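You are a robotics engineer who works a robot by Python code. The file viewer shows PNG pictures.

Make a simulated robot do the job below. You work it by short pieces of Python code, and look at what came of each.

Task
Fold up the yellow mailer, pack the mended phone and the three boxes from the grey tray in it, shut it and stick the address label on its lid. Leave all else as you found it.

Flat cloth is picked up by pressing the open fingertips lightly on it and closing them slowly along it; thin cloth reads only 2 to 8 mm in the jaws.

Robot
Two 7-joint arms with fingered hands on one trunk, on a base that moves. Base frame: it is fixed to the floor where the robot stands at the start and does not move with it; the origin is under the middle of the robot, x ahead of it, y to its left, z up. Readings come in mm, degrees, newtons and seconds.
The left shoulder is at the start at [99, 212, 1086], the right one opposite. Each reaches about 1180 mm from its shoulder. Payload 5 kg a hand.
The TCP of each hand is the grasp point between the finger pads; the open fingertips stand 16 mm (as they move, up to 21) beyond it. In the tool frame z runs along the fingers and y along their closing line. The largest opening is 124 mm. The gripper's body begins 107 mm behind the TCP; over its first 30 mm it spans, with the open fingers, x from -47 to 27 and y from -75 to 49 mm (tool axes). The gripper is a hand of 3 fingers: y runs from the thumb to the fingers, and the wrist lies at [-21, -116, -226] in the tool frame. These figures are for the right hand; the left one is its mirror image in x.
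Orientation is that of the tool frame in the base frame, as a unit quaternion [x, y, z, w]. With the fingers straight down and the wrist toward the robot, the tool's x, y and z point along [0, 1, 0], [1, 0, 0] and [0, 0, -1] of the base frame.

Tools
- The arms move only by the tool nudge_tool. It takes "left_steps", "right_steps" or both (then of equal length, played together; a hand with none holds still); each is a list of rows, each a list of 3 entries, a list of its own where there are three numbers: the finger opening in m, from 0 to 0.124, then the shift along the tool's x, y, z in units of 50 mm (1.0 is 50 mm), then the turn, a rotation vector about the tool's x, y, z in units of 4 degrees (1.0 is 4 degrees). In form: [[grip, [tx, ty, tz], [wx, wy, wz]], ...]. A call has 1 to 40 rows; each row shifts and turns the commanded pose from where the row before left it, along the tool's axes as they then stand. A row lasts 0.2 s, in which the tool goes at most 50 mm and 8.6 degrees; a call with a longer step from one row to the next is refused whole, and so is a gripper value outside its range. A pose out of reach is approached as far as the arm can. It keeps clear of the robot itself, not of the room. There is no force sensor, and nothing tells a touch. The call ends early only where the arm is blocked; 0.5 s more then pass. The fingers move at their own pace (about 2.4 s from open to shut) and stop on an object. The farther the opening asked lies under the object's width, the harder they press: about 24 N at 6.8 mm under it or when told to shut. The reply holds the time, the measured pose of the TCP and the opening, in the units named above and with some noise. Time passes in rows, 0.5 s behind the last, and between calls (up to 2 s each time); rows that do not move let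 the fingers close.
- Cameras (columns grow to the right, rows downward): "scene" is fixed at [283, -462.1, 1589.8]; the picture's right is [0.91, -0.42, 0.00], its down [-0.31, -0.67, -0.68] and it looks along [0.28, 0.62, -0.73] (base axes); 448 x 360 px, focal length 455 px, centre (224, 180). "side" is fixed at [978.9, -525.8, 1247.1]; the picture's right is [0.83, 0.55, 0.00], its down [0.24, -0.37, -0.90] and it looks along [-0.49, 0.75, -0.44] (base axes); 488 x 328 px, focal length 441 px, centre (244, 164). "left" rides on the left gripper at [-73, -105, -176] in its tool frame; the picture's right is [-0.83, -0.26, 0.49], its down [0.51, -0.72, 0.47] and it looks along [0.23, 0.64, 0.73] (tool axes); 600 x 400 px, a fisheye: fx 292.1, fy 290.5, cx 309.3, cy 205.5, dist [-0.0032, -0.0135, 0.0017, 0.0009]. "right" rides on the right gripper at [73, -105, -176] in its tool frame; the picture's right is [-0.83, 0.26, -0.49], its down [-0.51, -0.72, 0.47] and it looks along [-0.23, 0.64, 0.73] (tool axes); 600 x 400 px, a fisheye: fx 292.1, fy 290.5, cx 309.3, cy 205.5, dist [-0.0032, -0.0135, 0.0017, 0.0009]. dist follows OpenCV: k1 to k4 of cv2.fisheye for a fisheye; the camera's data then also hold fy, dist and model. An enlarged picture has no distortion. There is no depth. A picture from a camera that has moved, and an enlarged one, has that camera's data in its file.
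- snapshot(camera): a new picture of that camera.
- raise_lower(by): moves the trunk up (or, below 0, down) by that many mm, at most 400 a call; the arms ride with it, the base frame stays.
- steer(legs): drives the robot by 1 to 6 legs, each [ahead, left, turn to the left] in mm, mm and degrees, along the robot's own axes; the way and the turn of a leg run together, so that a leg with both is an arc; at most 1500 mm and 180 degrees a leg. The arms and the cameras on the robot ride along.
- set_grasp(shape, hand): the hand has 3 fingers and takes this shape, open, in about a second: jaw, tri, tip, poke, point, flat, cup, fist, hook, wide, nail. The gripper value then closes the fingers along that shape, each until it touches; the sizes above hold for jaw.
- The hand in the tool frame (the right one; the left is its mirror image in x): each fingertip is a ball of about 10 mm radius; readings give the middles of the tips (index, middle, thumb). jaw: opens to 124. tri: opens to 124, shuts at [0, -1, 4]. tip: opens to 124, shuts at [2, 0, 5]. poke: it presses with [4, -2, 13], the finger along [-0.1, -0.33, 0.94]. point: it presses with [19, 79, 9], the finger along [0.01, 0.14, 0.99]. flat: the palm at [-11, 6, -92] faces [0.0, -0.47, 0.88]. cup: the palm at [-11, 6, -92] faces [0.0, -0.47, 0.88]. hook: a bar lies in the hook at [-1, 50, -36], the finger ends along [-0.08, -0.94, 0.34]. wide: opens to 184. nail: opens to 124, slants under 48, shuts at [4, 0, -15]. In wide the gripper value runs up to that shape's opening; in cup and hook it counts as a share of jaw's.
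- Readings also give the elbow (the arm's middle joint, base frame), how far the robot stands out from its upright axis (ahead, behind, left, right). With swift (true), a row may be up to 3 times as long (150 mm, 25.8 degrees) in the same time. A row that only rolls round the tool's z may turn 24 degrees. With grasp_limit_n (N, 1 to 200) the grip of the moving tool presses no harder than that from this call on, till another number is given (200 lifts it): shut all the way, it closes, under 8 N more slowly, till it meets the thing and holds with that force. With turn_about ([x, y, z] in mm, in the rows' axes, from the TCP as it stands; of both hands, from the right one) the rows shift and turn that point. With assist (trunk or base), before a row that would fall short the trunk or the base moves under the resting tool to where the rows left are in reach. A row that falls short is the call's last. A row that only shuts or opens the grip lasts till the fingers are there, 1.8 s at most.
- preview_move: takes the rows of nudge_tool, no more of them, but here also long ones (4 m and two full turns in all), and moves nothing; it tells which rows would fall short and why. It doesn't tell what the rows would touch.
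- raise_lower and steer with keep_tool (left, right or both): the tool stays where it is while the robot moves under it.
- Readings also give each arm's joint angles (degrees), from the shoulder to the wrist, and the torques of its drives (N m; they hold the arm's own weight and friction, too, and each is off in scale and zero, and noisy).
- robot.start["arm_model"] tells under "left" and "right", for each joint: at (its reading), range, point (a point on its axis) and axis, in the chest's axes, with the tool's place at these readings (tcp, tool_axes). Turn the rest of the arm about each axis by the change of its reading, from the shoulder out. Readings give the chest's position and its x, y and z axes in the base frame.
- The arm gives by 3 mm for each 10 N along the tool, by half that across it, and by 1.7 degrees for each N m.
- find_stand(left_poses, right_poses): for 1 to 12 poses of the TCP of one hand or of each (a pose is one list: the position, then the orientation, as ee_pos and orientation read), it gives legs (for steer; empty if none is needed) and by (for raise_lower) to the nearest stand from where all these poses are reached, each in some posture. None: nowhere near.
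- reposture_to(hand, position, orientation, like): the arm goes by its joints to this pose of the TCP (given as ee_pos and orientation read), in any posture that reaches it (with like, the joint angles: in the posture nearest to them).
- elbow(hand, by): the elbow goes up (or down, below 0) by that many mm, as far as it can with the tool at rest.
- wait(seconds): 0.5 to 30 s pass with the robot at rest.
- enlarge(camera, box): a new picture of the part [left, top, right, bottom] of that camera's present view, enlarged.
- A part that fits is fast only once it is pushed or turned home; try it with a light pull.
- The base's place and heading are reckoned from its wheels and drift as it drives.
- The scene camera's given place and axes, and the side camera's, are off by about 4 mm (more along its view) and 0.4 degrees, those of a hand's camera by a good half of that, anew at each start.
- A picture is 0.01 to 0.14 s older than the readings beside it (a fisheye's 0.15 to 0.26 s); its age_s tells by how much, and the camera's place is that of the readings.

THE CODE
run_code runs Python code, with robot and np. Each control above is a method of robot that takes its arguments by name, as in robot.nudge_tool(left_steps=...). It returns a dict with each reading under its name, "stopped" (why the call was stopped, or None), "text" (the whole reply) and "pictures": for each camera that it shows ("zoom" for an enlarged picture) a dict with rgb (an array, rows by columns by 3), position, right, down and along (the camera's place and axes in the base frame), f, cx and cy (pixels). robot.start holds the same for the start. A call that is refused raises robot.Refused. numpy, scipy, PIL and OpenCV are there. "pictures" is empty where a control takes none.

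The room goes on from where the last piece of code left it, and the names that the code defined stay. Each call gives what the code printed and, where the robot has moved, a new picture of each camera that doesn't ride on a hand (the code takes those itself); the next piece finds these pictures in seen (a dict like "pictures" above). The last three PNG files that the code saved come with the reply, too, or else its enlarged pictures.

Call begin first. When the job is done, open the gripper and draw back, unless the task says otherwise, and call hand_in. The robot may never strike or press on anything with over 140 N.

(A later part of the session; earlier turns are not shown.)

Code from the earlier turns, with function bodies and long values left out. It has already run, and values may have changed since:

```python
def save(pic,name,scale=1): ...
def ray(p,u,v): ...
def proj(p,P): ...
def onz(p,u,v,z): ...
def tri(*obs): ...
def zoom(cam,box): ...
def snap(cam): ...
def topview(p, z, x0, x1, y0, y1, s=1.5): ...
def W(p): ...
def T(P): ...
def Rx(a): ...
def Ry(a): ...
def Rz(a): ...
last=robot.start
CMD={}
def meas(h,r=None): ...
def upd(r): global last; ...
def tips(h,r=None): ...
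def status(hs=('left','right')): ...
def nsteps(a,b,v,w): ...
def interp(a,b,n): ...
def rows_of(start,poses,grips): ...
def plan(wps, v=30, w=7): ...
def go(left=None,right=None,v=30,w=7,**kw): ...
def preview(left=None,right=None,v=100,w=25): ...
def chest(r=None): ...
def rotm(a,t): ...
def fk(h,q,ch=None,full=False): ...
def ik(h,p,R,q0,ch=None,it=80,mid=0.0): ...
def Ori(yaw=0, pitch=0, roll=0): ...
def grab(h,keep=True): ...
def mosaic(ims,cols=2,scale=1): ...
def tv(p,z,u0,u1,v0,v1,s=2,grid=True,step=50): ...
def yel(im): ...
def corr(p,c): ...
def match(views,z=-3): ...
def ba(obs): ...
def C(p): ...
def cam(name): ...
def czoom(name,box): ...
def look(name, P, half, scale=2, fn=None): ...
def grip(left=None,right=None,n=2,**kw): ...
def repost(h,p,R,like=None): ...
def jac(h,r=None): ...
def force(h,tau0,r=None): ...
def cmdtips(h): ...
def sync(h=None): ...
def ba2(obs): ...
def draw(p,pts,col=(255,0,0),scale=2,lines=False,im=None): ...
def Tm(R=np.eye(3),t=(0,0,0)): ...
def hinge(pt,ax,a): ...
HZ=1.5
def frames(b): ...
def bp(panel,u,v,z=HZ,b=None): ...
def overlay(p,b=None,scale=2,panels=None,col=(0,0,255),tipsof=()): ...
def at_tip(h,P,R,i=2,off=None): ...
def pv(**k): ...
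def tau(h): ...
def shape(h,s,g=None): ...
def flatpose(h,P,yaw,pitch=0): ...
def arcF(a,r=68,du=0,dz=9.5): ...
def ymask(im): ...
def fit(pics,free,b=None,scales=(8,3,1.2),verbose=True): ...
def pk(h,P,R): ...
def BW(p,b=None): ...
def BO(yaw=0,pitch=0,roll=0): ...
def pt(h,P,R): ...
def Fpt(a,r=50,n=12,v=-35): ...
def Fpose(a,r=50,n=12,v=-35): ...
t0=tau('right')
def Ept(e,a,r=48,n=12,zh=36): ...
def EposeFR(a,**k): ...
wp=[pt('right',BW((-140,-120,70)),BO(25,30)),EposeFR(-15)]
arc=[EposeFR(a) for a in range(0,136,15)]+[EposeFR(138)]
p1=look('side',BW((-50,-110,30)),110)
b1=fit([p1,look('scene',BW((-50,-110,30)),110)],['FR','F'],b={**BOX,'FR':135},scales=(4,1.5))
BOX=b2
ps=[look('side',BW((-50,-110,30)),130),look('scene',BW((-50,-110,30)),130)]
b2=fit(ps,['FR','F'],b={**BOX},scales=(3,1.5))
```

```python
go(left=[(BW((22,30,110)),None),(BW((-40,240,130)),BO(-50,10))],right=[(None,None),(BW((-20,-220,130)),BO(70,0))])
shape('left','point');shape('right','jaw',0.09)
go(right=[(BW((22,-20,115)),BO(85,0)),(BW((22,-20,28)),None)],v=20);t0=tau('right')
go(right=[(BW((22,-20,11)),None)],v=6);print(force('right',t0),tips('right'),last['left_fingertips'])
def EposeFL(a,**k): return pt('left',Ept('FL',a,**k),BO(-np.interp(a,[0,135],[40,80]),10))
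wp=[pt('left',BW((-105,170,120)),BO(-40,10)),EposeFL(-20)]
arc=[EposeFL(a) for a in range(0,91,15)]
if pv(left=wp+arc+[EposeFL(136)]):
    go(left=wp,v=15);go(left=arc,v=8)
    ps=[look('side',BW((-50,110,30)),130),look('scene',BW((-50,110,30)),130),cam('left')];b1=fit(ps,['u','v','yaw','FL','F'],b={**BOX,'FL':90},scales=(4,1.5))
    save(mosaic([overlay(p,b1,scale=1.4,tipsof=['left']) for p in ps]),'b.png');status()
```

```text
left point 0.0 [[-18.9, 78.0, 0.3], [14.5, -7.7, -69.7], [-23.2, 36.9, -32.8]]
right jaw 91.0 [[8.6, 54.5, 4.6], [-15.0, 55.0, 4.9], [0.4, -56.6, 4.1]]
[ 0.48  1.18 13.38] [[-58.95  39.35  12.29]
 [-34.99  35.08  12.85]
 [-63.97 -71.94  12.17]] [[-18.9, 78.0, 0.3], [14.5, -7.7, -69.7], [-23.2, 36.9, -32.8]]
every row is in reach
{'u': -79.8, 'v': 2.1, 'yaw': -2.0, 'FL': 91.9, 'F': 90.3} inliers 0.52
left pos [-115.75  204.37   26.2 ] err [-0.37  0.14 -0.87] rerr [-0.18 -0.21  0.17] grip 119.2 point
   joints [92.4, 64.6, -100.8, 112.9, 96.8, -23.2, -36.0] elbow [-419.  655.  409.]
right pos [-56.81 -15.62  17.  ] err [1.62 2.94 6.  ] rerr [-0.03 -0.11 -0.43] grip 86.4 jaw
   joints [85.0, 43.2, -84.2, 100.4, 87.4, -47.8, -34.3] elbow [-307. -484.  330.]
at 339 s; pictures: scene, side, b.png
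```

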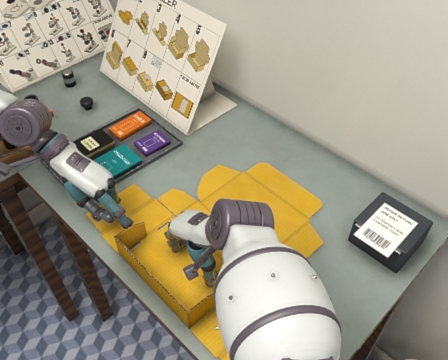

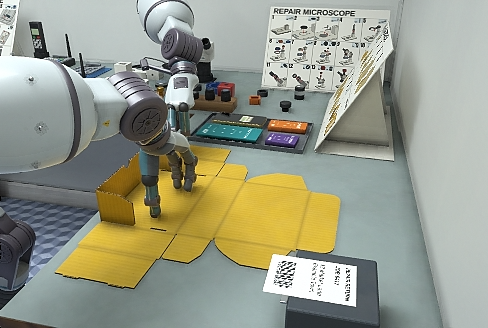

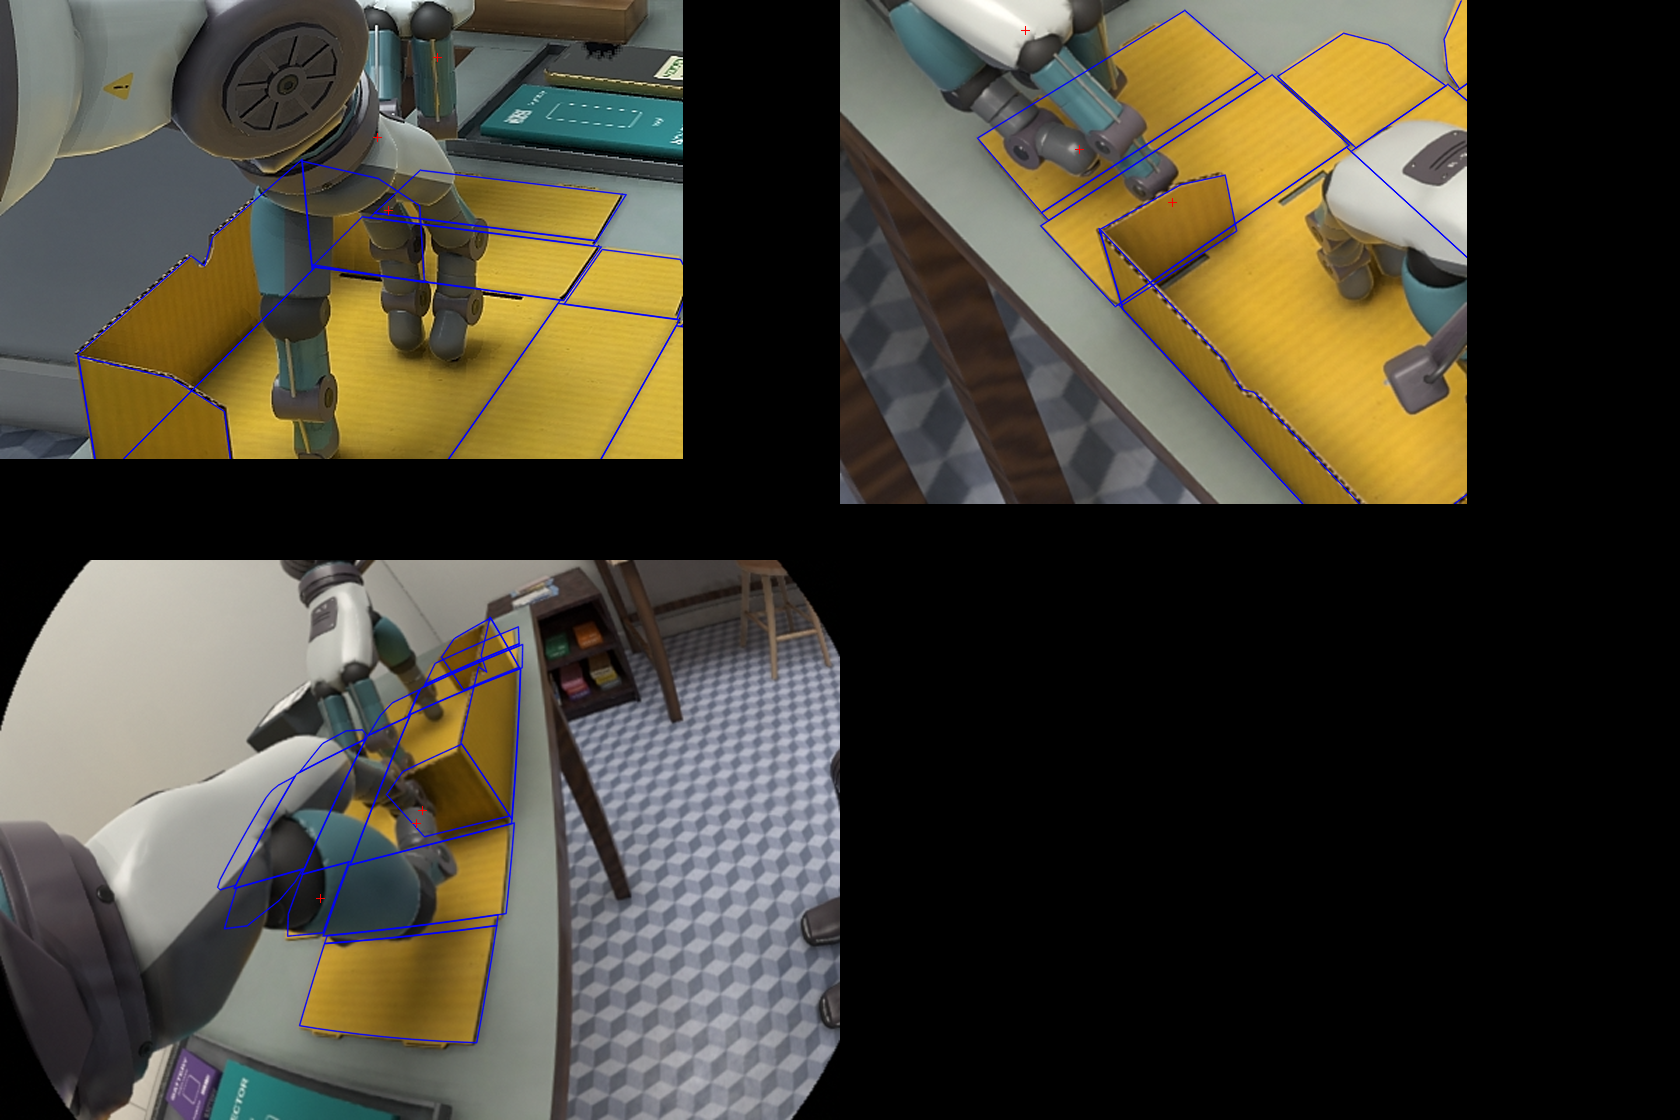

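```python
BOX.update(u=b1['u'],v=b1['v'],yaw=b1['yaw'])
go(left=[EposeFL(a) for a in (100,110,120,130,137)],v=6)
go(left=[EposeFL(a) for a in (120,100,80,60)]+[pt('left',BW((-60,190,110)),BO(-55,10))],v=10)
go(right=[(BW((22,-20,110)),None),(BW((60,-260,130)),BO(60,0))],v=20)
ps=[look('side',BW((-20,0,30)),200),look('scene',BW((-20,0,30)),200),cam('left'),cam('right')];b2=fit(ps,['u','v','yaw','FL','FR','F'],b={**BOX,'FL':90},scales=(6,3,1.5))
save(mosaic([overlay(p,b2,scale=1.4) for p in ps]),'b.png');status()
```

```text
{'u': -78.7, 'v': 1.7, 'yaw': -1.6, 'FL': 94.3, 'FR': 89.5, 'F': 84.0} inliers 0.64
left pos [-158.81  269.63   95.4 ] err [-0.48  1.49 -1.23] rerr [-0.11 -0.03  0.02] grip 119.2 point
   joints [98.2, 78.5, -102.4, 124.9, 83.8, -23.4, -16.5] elbow [-515.  702.  458.]
right pos [ -26.94 -260.09  128.9 ] err [ 1.97 -0.25 -1.1 ] rerr [ 0.15  0.31 -0.07] grip 90.1 jaw
   joints [88.4, 67.1, -77.0, 105.5, 94.1, -48.8, -26.7] elbow [-437. -612.  416.]
at 349 s; pictures: scene, side, b.png
```

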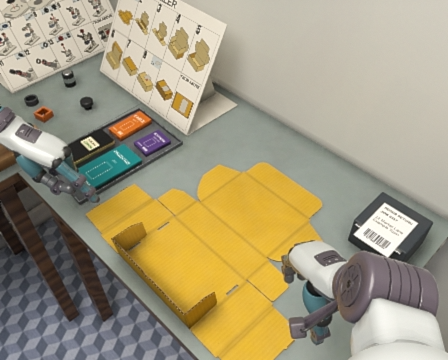

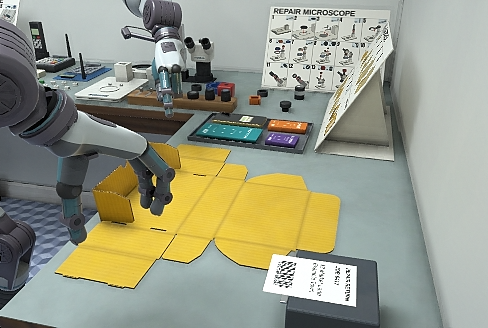

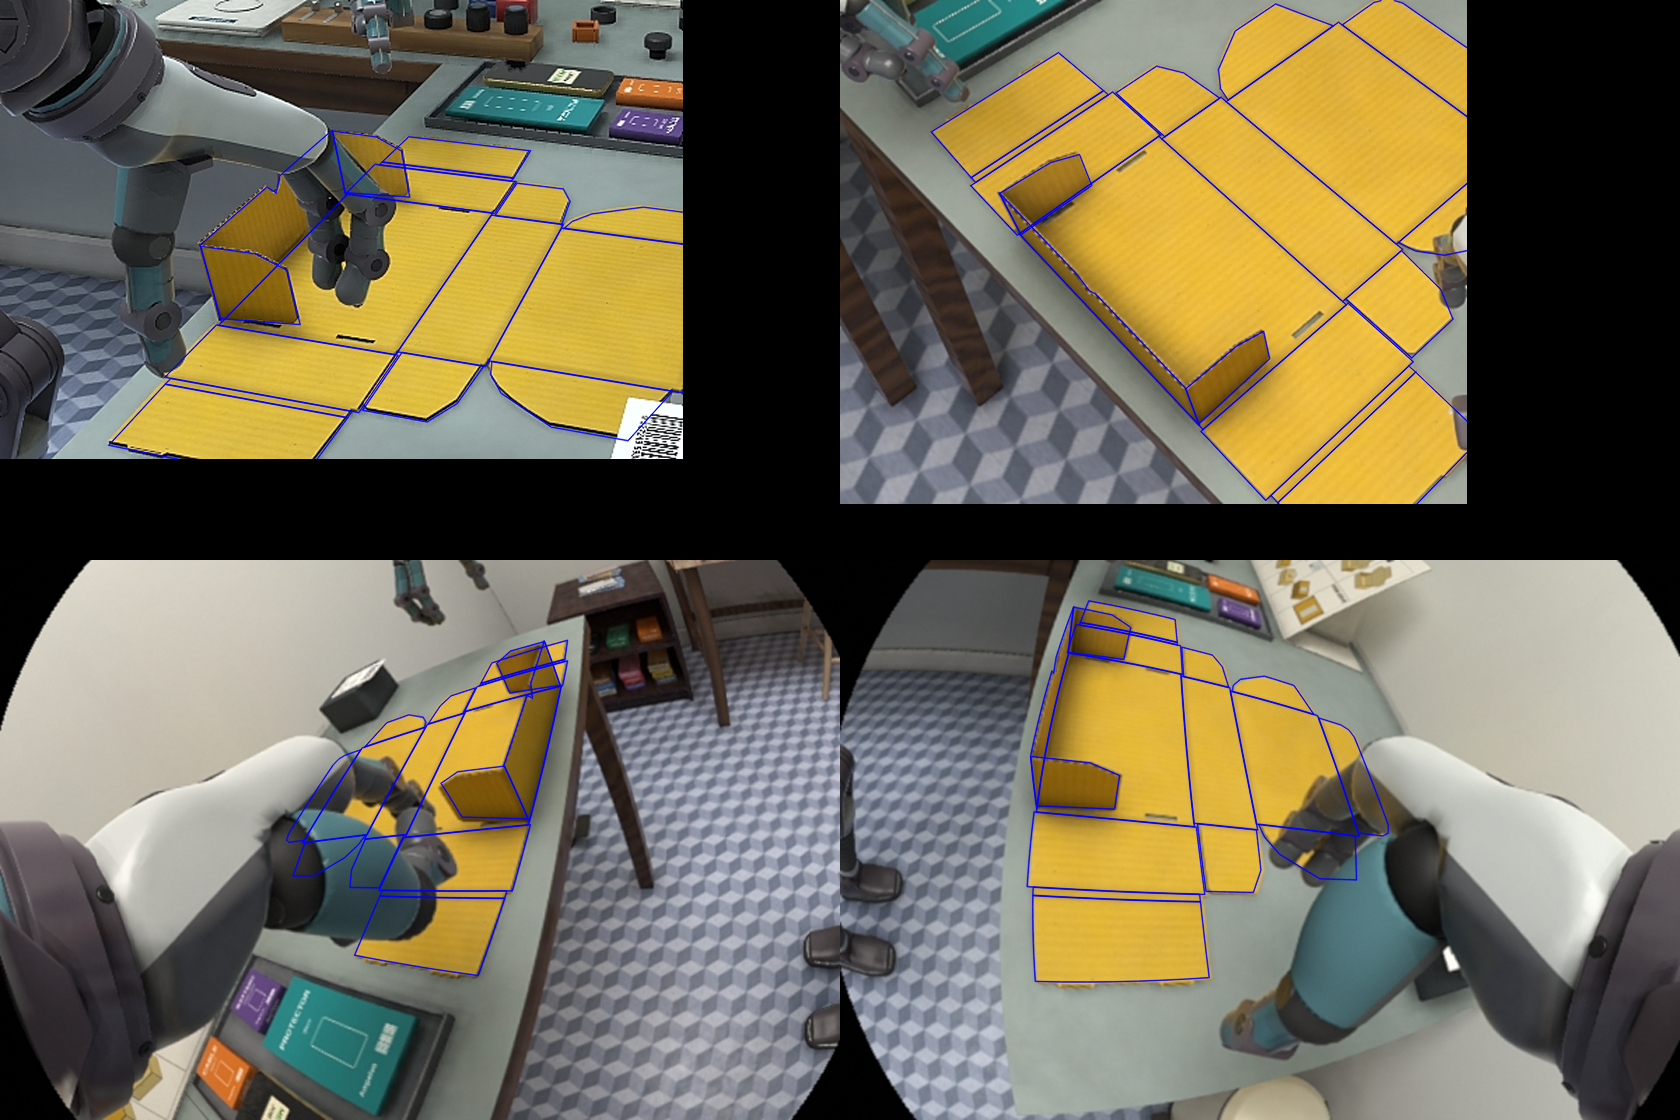

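```python
BOX=b2
shape('left','poke');shape('right','poke')
R0=Ori(0,5)
pl=BW((92,222,0));pr=BW((92,-222,0));print(pl,pr)
go(left=[pk('left',(pl[0],222,100),R0),pk('left',(pl[0],222,22),R0)],right=[pk('right',(pr[0],-222,100),R0),pk('right',(pr[0],-222,22),R0)],v=20)
go(left=[pk('left',(pl[0],222,8),R0)],right=[pk('right',(pr[0],-222,8.5),R0)],v=5)
go(left=[pk('left',(-75,222,8),R0)],right=[pk('right',(-77,-222,8.5),R0)],v=8)
print(tips('left')[0],tips('right')[0])
go(left=[pk('left',(-70,222,20),R0),pk('left',(-70,222,140),R0)],right=[pk('right',(-70,-222,20),R0),pk('right',(-70,-222,140),R0)],v=20)
BOX['u']=-146;ps=[cam('left'),cam('right'),cam('side')]
BOX=fit(ps,['u','v','yaw'],scales=(15,5,1.5))
save(mosaic([overlay(p,scale=1.3,tipsof=['left','right']) for p in ps[:2]]),'a.png')
```

```text
left poke 0.0 [[-5.2, 1.0, 3.5], [12.9, -4.0, -57.1], [-7.8, -4.8, -50.0]]
right poke 0.0 [[4.6, 0.9, 4.2], [-13.0, -5.0, -56.7], [8.6, -3.9, -50.9]]
[ 19.46 221.04   0.  ] [   7.07 -222.78    0.  ]
[-72.4  222.01  10.42] [ -74.25 -221.36   10.94]
{'u': -141.3, 'v': 0.3, 'yaw': -0.0} inliers 0.67
at 364 s; pictures: scene, side, a.png
```

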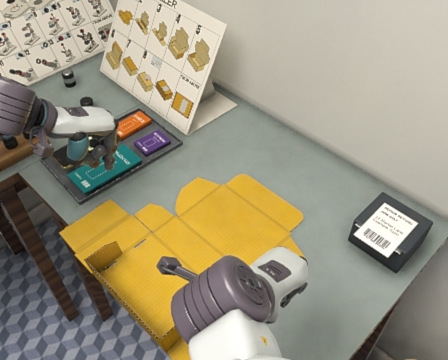

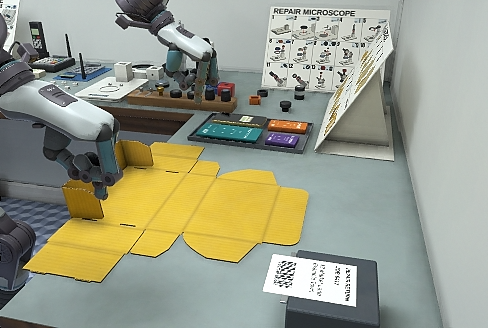

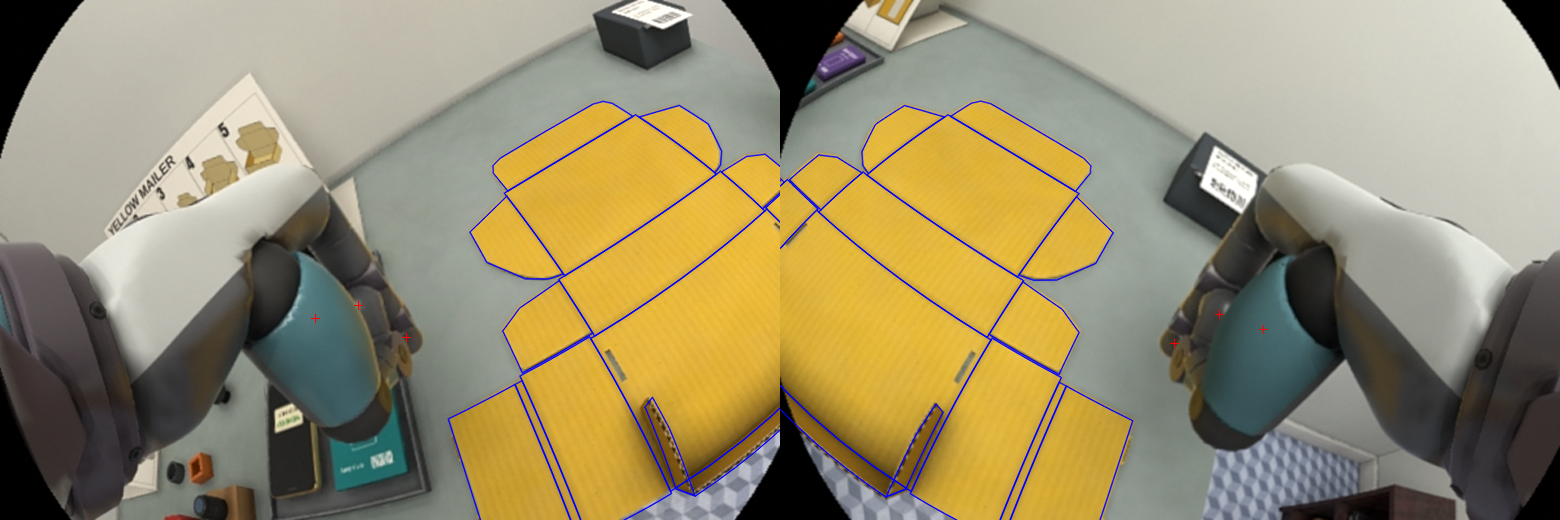

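```python
BOX['tilt']=0
_frames0=frames
def frames(b):
    M=_frames0({**b,'u':0,'v':0,'yaw':0});G=Tm(Rz(b['yaw']),(b['u'],b['v'],b.get('z',0)))@hinge((74,0,HZ),(0,1,0),b.get('tilt',0))
    return {k:G@m for k,m in M.items()}
shape('left','point');shape('right','point')
def Tpt(a,r=133,n=12,v=25):
    b=dict(BOX);b['tilt']=a;return bp('base',74-r,v,HZ-n,b)
def Tpose(a,**k): return pt('right',Tpt(a,**k),BO(25,np.interp(a,[0,40,75],[60,58,50])))
wl=[pt('left',BW((122,30,100)),BO(-100,0)),pt('left',BW((122,30,22)),BO(-100,0))]
wr=[((-220,-300,120),Ori(15,30)),pt('right',(-290,-100,60),BO(25,55)),pt('right',(-270,25,-35),BO(25,60)),pt('right',(-202,25,-35),BO(25,60))]
ok=pv(left=wl) and pv(right=wr+[Tpose(a) for a in (0,20,40,55,72)])
```

```text
left point 119.2 [[-18.8, 76.9, 0.2], [13.8, -9.2, -68.3], [-22.6, 36.9, -33.5]]
right point 119.0 [[17.8, 77.5, 0.5], [-13.9, -9.1, -69.0], [23.3, 36.8, -33.3]]
every row is in reach
every row is in reach
at 379 s; pictures: scene, side
```

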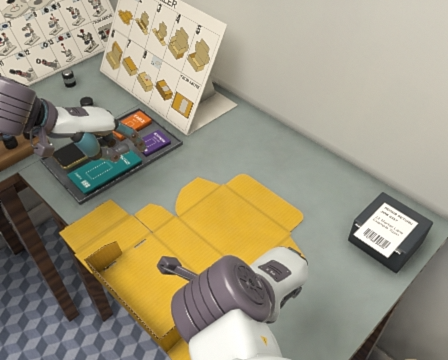

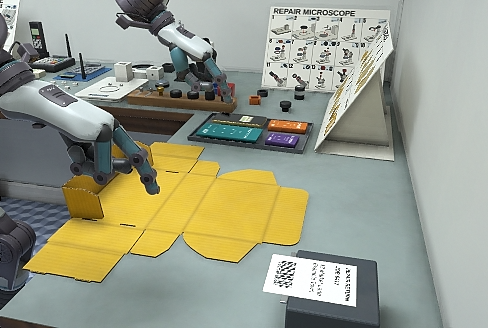

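```python
go(left=wl,v=25);t0l=tau('left')
go(left=[pt('left',BW((122,30,4)),BO(-100,0))],v=5);print(force('left',t0l),tips('left'))
go(right=wr,v=20);status()
go(right=[Tpose(a) for a in (0,5,10,15,20,25,30,35)],v=6)
ps=[look('side',BW((30,0,50)),220),cam('scene')];b1=fit(ps,['tilt','B','lid'],b={**BOX,'tilt':35,'B':35},scales=(8,3,1.5))
save(overlay(ps[0],b1),'a.png');save(overlay(ps[1],b1),'b.png');print(tips('left')[0],tips('right')[0]-Tpt(35))
```

```text
[-0.8   1.73  9.56] [[-20.42  28.45   9.5 ]
 [ 29.23 110.85  75.53]
 [-14.99  71.18  41.88]]
left pos [ 12.59 100.59   7.9 ] err [-0.39 -2.2   3.9 ] rerr [-1.3   0.47 -0.03] grip 119.0 point
   joints [91.8, 37.0, -89.8, 81.4, 111.8, -56.3, -69.6] elbow [-260.  501.  356.]
right pos [-228.28   -7.48 -101.7 ] err [ 0.5   1.2  -0.02] rerr [ 0.24  0.16 -0.11] grip 119.0 point
   joints [45.9, 44.6, -96.5, 104.1, -92.2, -67.7, 127.3] elbow [-499. -492.  162.]
{'tilt': 34.8, 'B': 38.1, 'lid': -4.4} inliers 0.4
[-19.    25.65  13.13] [ 0.65  0.52 -0.93]
at 396 s; pictures: scene, side, a.png, b.png
```

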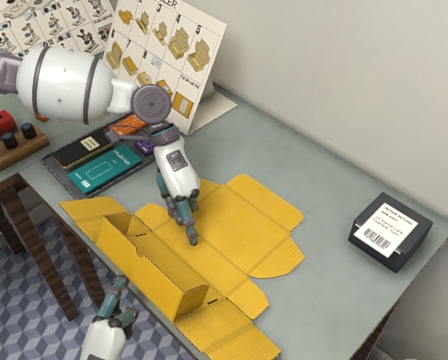

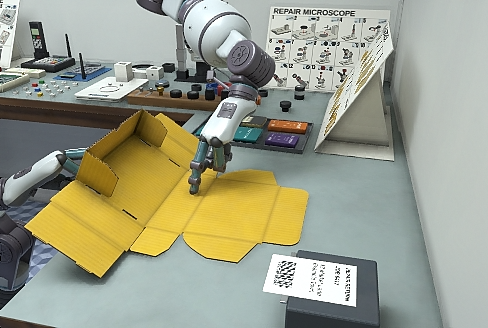

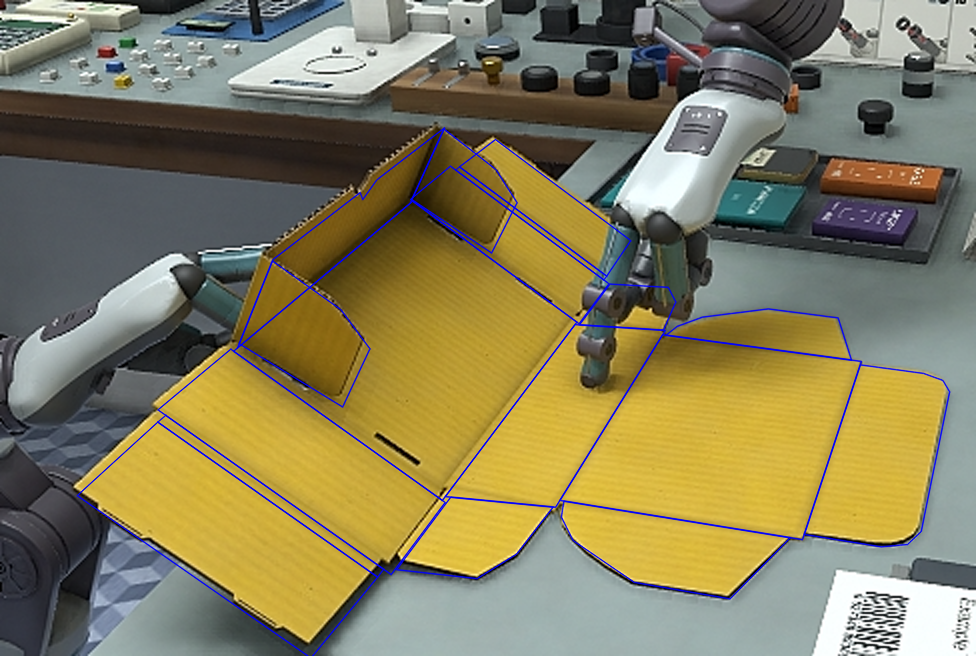

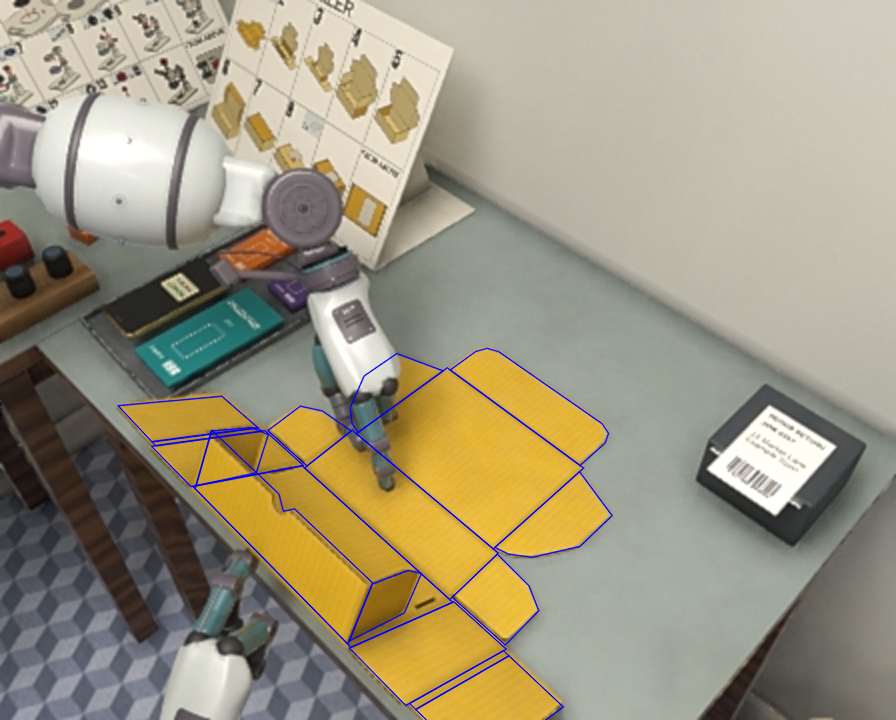

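```python
go(left=[pt('left',BW((122,30,-3)),BO(-100,0))],v=3);print(force('left',t0l),tips('left')[0],last['left_fingertips'][0])
go(right=[Tpose(a) for a in (40,45,50,55,60,64,68)],v=6)
ps=[look('side',BW((50,0,70)),220),cam('scene')];b1=fit(ps,['tilt','B','lid','u','v','yaw'],b={**BOX,'tilt':66,'B':66},scales=(8,3,1.5))
save(overlay(ps[0],b1),'a.png');save(overlay(ps[1],b1),'b.png');print(tips('left')[0],tips('right')[0]-Tpt(68),force('left',t0l))
```

```text
[-0.69  3.12 17.94] [-20.01  26.29   9.68] [-18.4, 78.7, -0.3]
{'tilt': 67.8, 'B': 68.2, 'lid': -0.3, 'u': -143.3, 'v': 2.7, 'yaw': 0.1} inliers 0.74
[-20.22  25.82   9.86] [-0.61  1.02  1.97] [ 0.1   1.77 17.47]
at 401 s; pictures: scene, side, a.png, b.png
```

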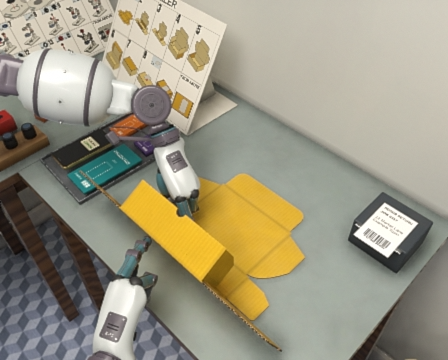

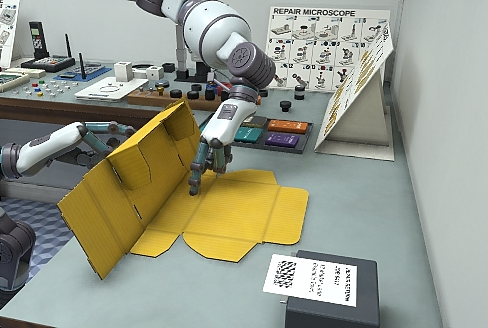

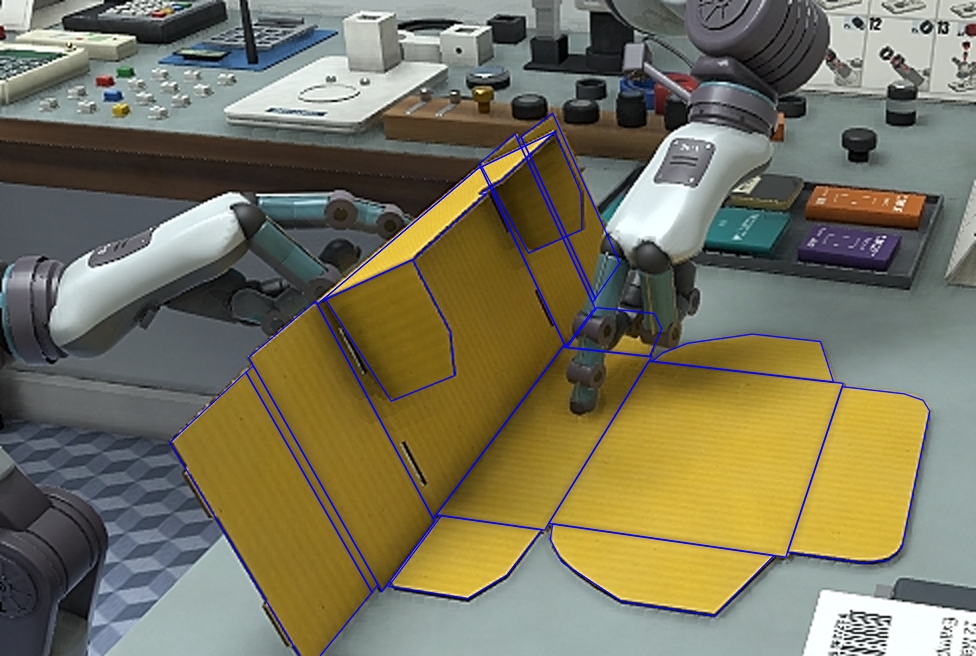

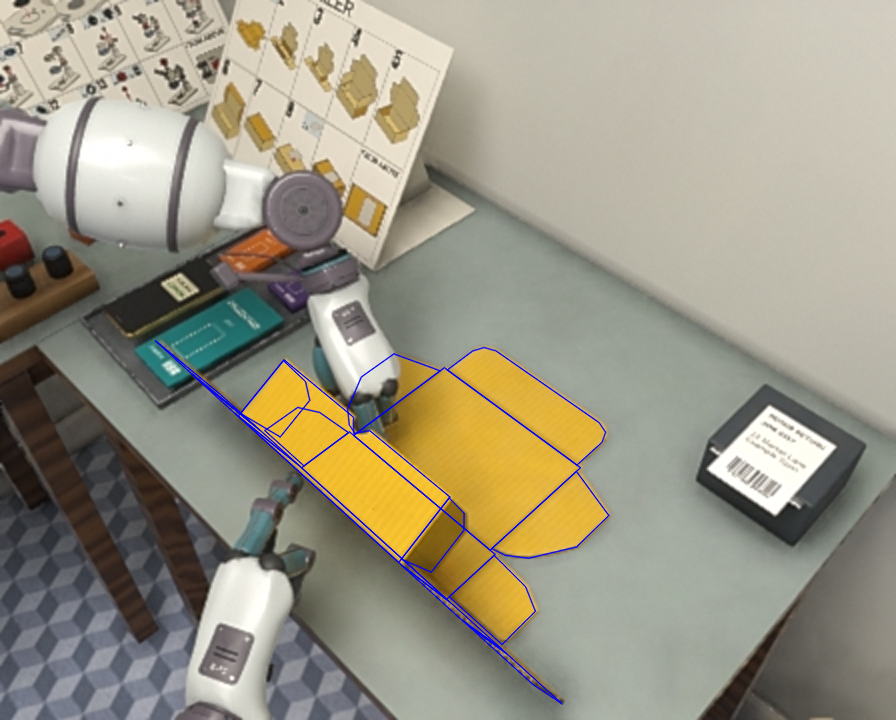

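```python
BOX.update(u=b1['u'],v=b1['v'],yaw=b1['yaw'])
go(right=[Tpose(a) for a in (71,74,77)],v=5)
p1=look('side',BW((50,0,70)),220);b1=fit([p1],['tilt','B'],b={**BOX,'tilt':76,'B':76},scales=(4,1.5))
go(right=[Tpose(a) for a in (70,60,50,40,30,22,15)],v=7)
ps=[look('side',BW((50,0,70)),220),cam('scene')];b2=fit(ps,['tilt','B','lid','u','v','yaw'],b={**BOX,'tilt':30,'B':30},scales=(8,3,1.5))
save(overlay(p1,b1,scale=1.5),'a.png');save(overlay(ps[0],b2),'b.png')
```

```text
{'tilt': 75.9, 'B': 76.1} inliers 0.7
{'tilt': 43.2, 'B': 43.4, 'lid': -0.2, 'u': -143.7, 'v': 2.3, 'yaw': 0.2} inliers 0.65
at 408 s; pictures: scene, side, a.png, b.png
```

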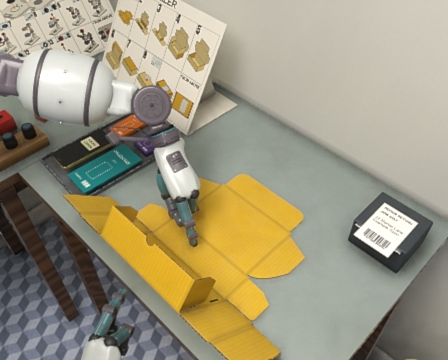

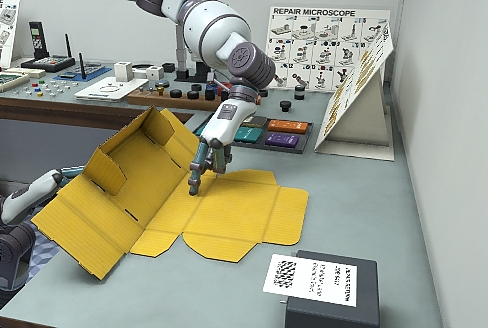

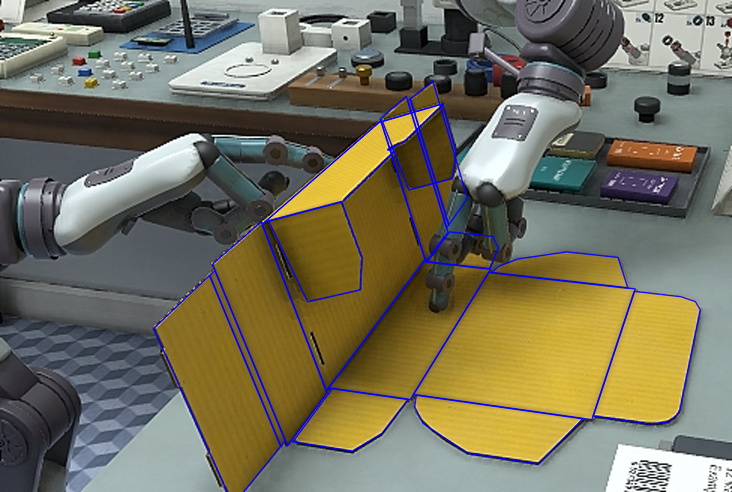

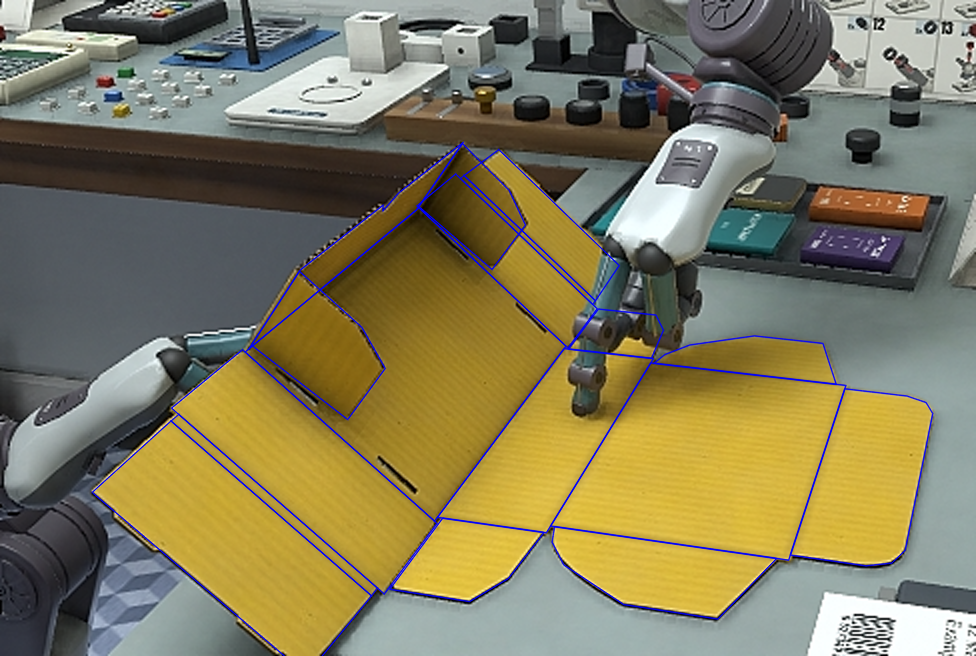

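```python
BOX=b2
go(right=[pt('right',(-260,0,40),BO(25,55)),pt('right',(-260,-200,110),BO(25,45)),((-200,-400,150),Ori(40,30))],v=25)
go(left=[pt('left',BW((122,30,15)),BO(-100,0))],v=4)
go(left=[pt('left',BW((135,40,120)),BO(-100,0)),(BW((90,232,190)),BO(-20,0))],v=20)
shape('left','jaw',0.06)
ps=[look('side',BW((50,0,70)),220),cam('scene'),cam('left')];b2=fit(ps,['tilt','B','u','v','yaw'],scales=(4,1.5));BOX=b2
TO=np.array(last['left_fingertips'][2])
def Hpose(a,dz=0):
    b=dict(BOX);b['tilt']=a;return at_tip('left',bp('base',-12,240,3+10,b)+[0,0,dz],BO(-15,0),off=TO)
wp=[Hpose(43,30)]+[Hpose(a) for a in (45,38,30,22,15,8,2)]
if pv(left=wp):
    go(left=wp[:1],v=20);t0l=tau('left');go(left=wp[1:],v=7)
    ps=[look('side',BW((50,0,70)),220),cam('scene'),cam('left')];b2=fit(ps,['tilt','B','u','v','yaw'],b={**BOX,'tilt':2},scales=(8,3,1.5))
    save(mosaic([overlay(p,b2,scale=1.4,tipsof=['left']) for p in ps]),'b.png');print(tips('left'))
```

```text
left jaw 59.9 [[-9.4, 39.3, 5.3], [14.6, 40.6, 5.5], [0.2, -40.9, 2.8]]
{'tilt': 42.9, 'B': 43.1, 'u': -143.2, 'v': 2.0, 'yaw': -0.1} inliers 0.74
every row is in reach
{'tilt': -0.9, 'B': 38.1, 'u': -144.2, 'v': 2.1, 'yaw': -0.5} inliers 0.66
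[[ -78.99  212.96   13.72]
 [ -71.71  234.4    12.55]
 [-154.16  241.53   15.3 ]]
at 428 s; pictures: scene, side, b.png
```

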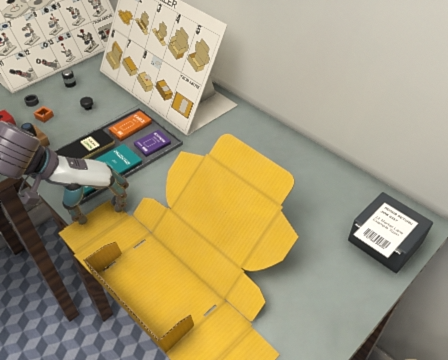

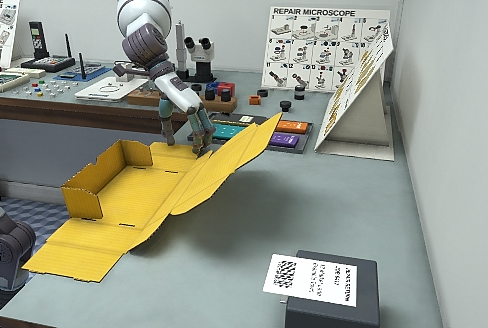

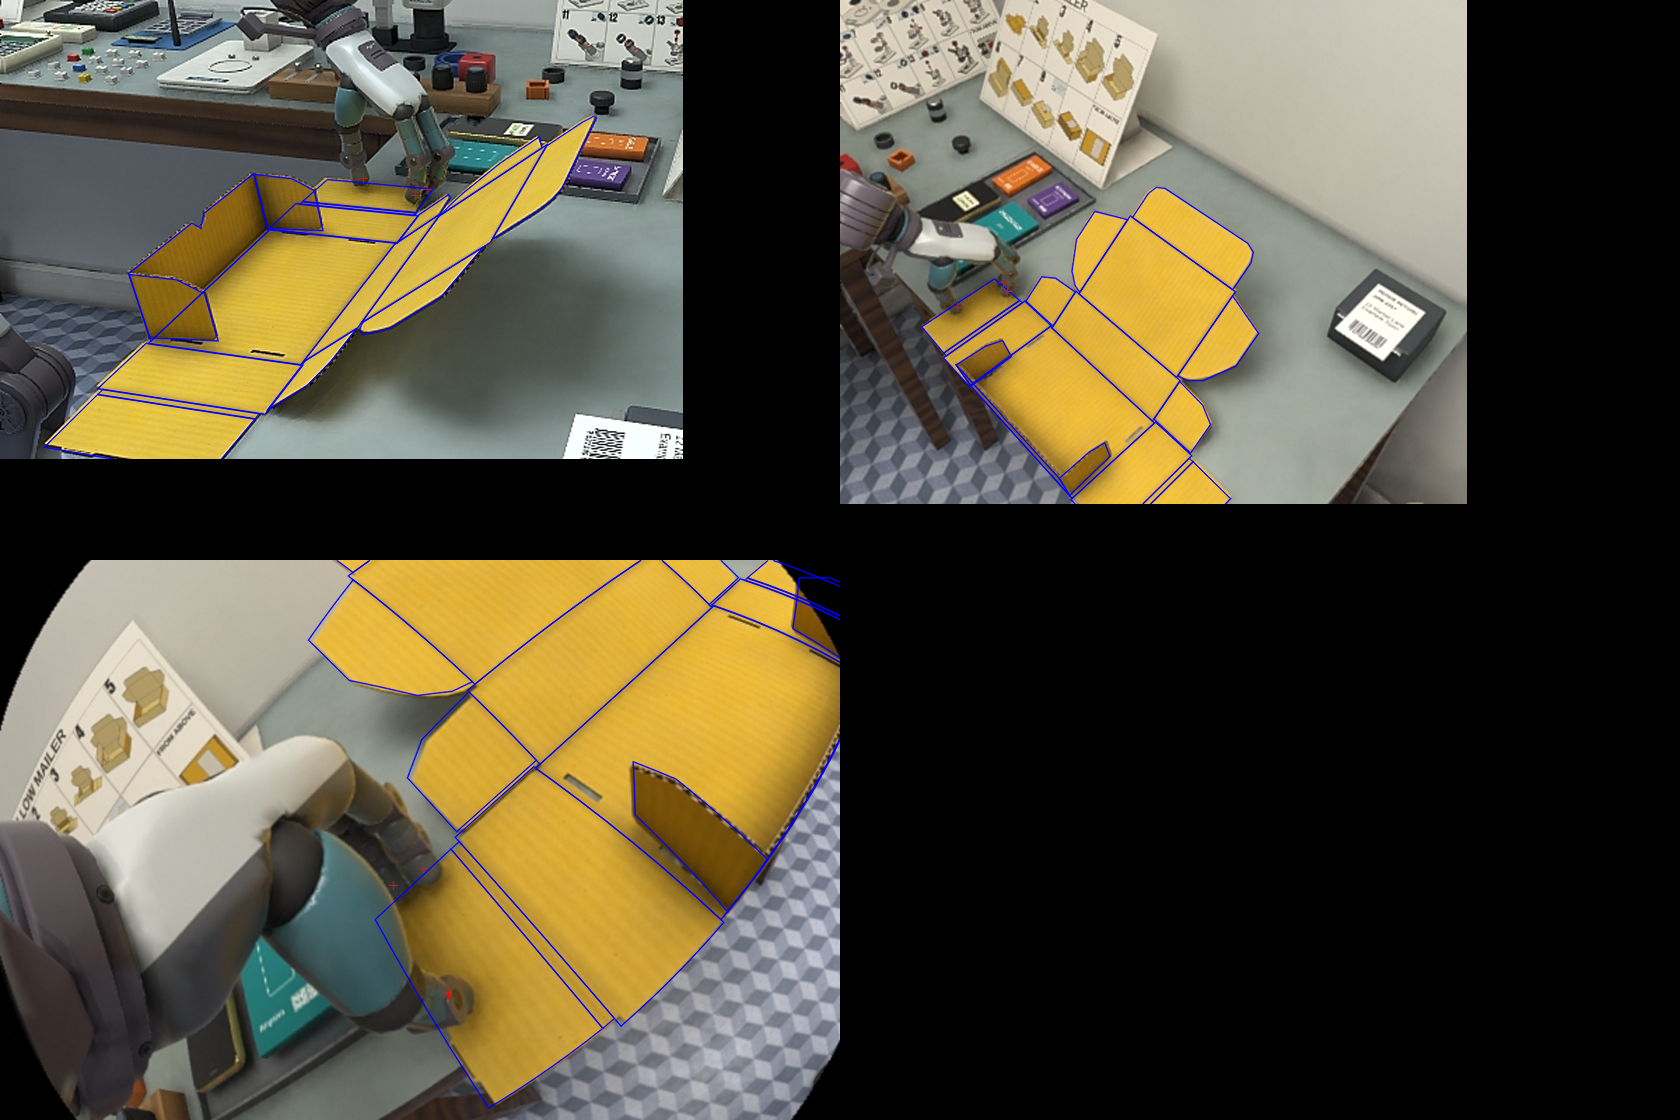

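```python
BOX={**b2,'tilt':0}
p,R=CMD['left'];go(left=[(p+[-12,0,1],R)],v=4);go(left=[(p+[-12,0,-9],R)],v=4);print(force('left',t0l),tips('left'))
shape('right','jaw',0.08);TR=np.array(last['right_fingertips'][2])
def side_R(yaw,slope,h='right'):
    # handshake pose: tool z along heading yaw, sloping down; thumb side toward the robot
    z=Rz(yaw)@np.array([np.cos(np.radians(slope)),0,-np.sin(np.radians(slope))]);y=Rz(yaw)@np.array([0,-1. if h=='right' else 1.,0]);return np.stack([np.cross(y,z),y,z],1)
Rs=side_R(95,20);print(Rs)
def Bst(a,a0=40,ratio=0.8):
    s=max(0,min(a-a0,0.123*a+27));return {**BOX,'B':a,'lid':ratio*s,'tuck':0.05*s}
def Ppose1(a,v=-76,n=12): return at_tip('right',bp('tuck',300,v,HZ-n,Bst(a)),Rs,off=TR)
wp=[((-50,-380,220),side_R(70,35)),Ppose1(38,v=-230,n=40),Ppose1(38,v=-76,n=30)]
arc=[Ppose1(a) for a in range(38,101,4)]
print([tuple(x[0].round()) for x in wp+arc[::4]])
pv(right=wp+arc[::3])
```

```text
[ 8.85 -2.07 16.89] [[ -90.86  212.72   11.88]
 [ -83.82  235.17   13.22]
 [-165.45  241.13   12.49]]
right jaw 79.1 [[8.3, 49.4, 5.9], [-15.9, 49.4, 4.5], [-0.2, -50.6, 3.0]]
[[-0.03  1.   -0.08]
 [ 0.34  0.09  0.94]
 [ 0.94  0.   -0.34]]
Traceback (most recent call last):
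  File "code61", line 14, in <module>
    print([tuple(x[0].round()) for x in wp+arc[::4]])
                 ^^^^^^^^^^
AttributeError: 'tuple' object has no attribute 'round'. Did you mean: 'count'?
at 433 s; pictures: scene, side
```

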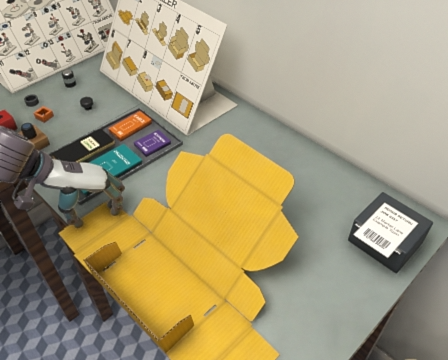

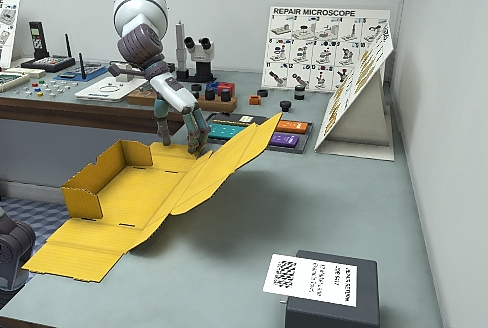

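```python
za=czoom('scene',[335,180,448,275]);zb=czoom('side',[255,240,395,328])
save(za,'a.png',2);save(zb,'b.png',2)
def up(x,dz): return (x[0]+[0,0,dz],x[1])
wp=[(np.array((-50.,-380,240)),side_R(70,35)),up(Ppose1(38,v=-200,n=28),45),Ppose1(38,v=-130,n=28),Ppose1(38,v=-76,n=28)]
print([tuple(x[0].round()) for x in wp+arc[::4]])
pv(right=wp+arc[::3])
```

```text
[(np.float64(-50.0), np.float64(-380.0), np.float64(240.0)), (np.float64(174.0), np.float64(-199.0), np.float64(165.0)), (np.float64(175.0), np.float64(-129.0), np.float64(120.0)), (np.float64(175.0), np.float64(-75.0), np.float64(120.0)), (np.float64(165.0), np.float64(-74.0), np.float64(132.0)), (np.float64(97.0), np.float64(-74.0), np.float64(196.0)), (np.float64(4.0), np.float64(-73.0), np.float64(225.0)), (np.float64(-74.0), np.float64(-72.0), np.float64(218.0))]
right hand would fall short: row 1, 2, 3, 4, 5, 6, 7, 8, 9, 10, 11, 12, 13, 14 (row 1: joint 7 at its end (1 is at the shoulder); short by 59.0 mm and 24.0 degrees; another posture of the arm reaches the last pose; with assist the robot looks for a place from which the rows are in reach)
at 433 s; pictures: scene, side, a.png, b.png
```

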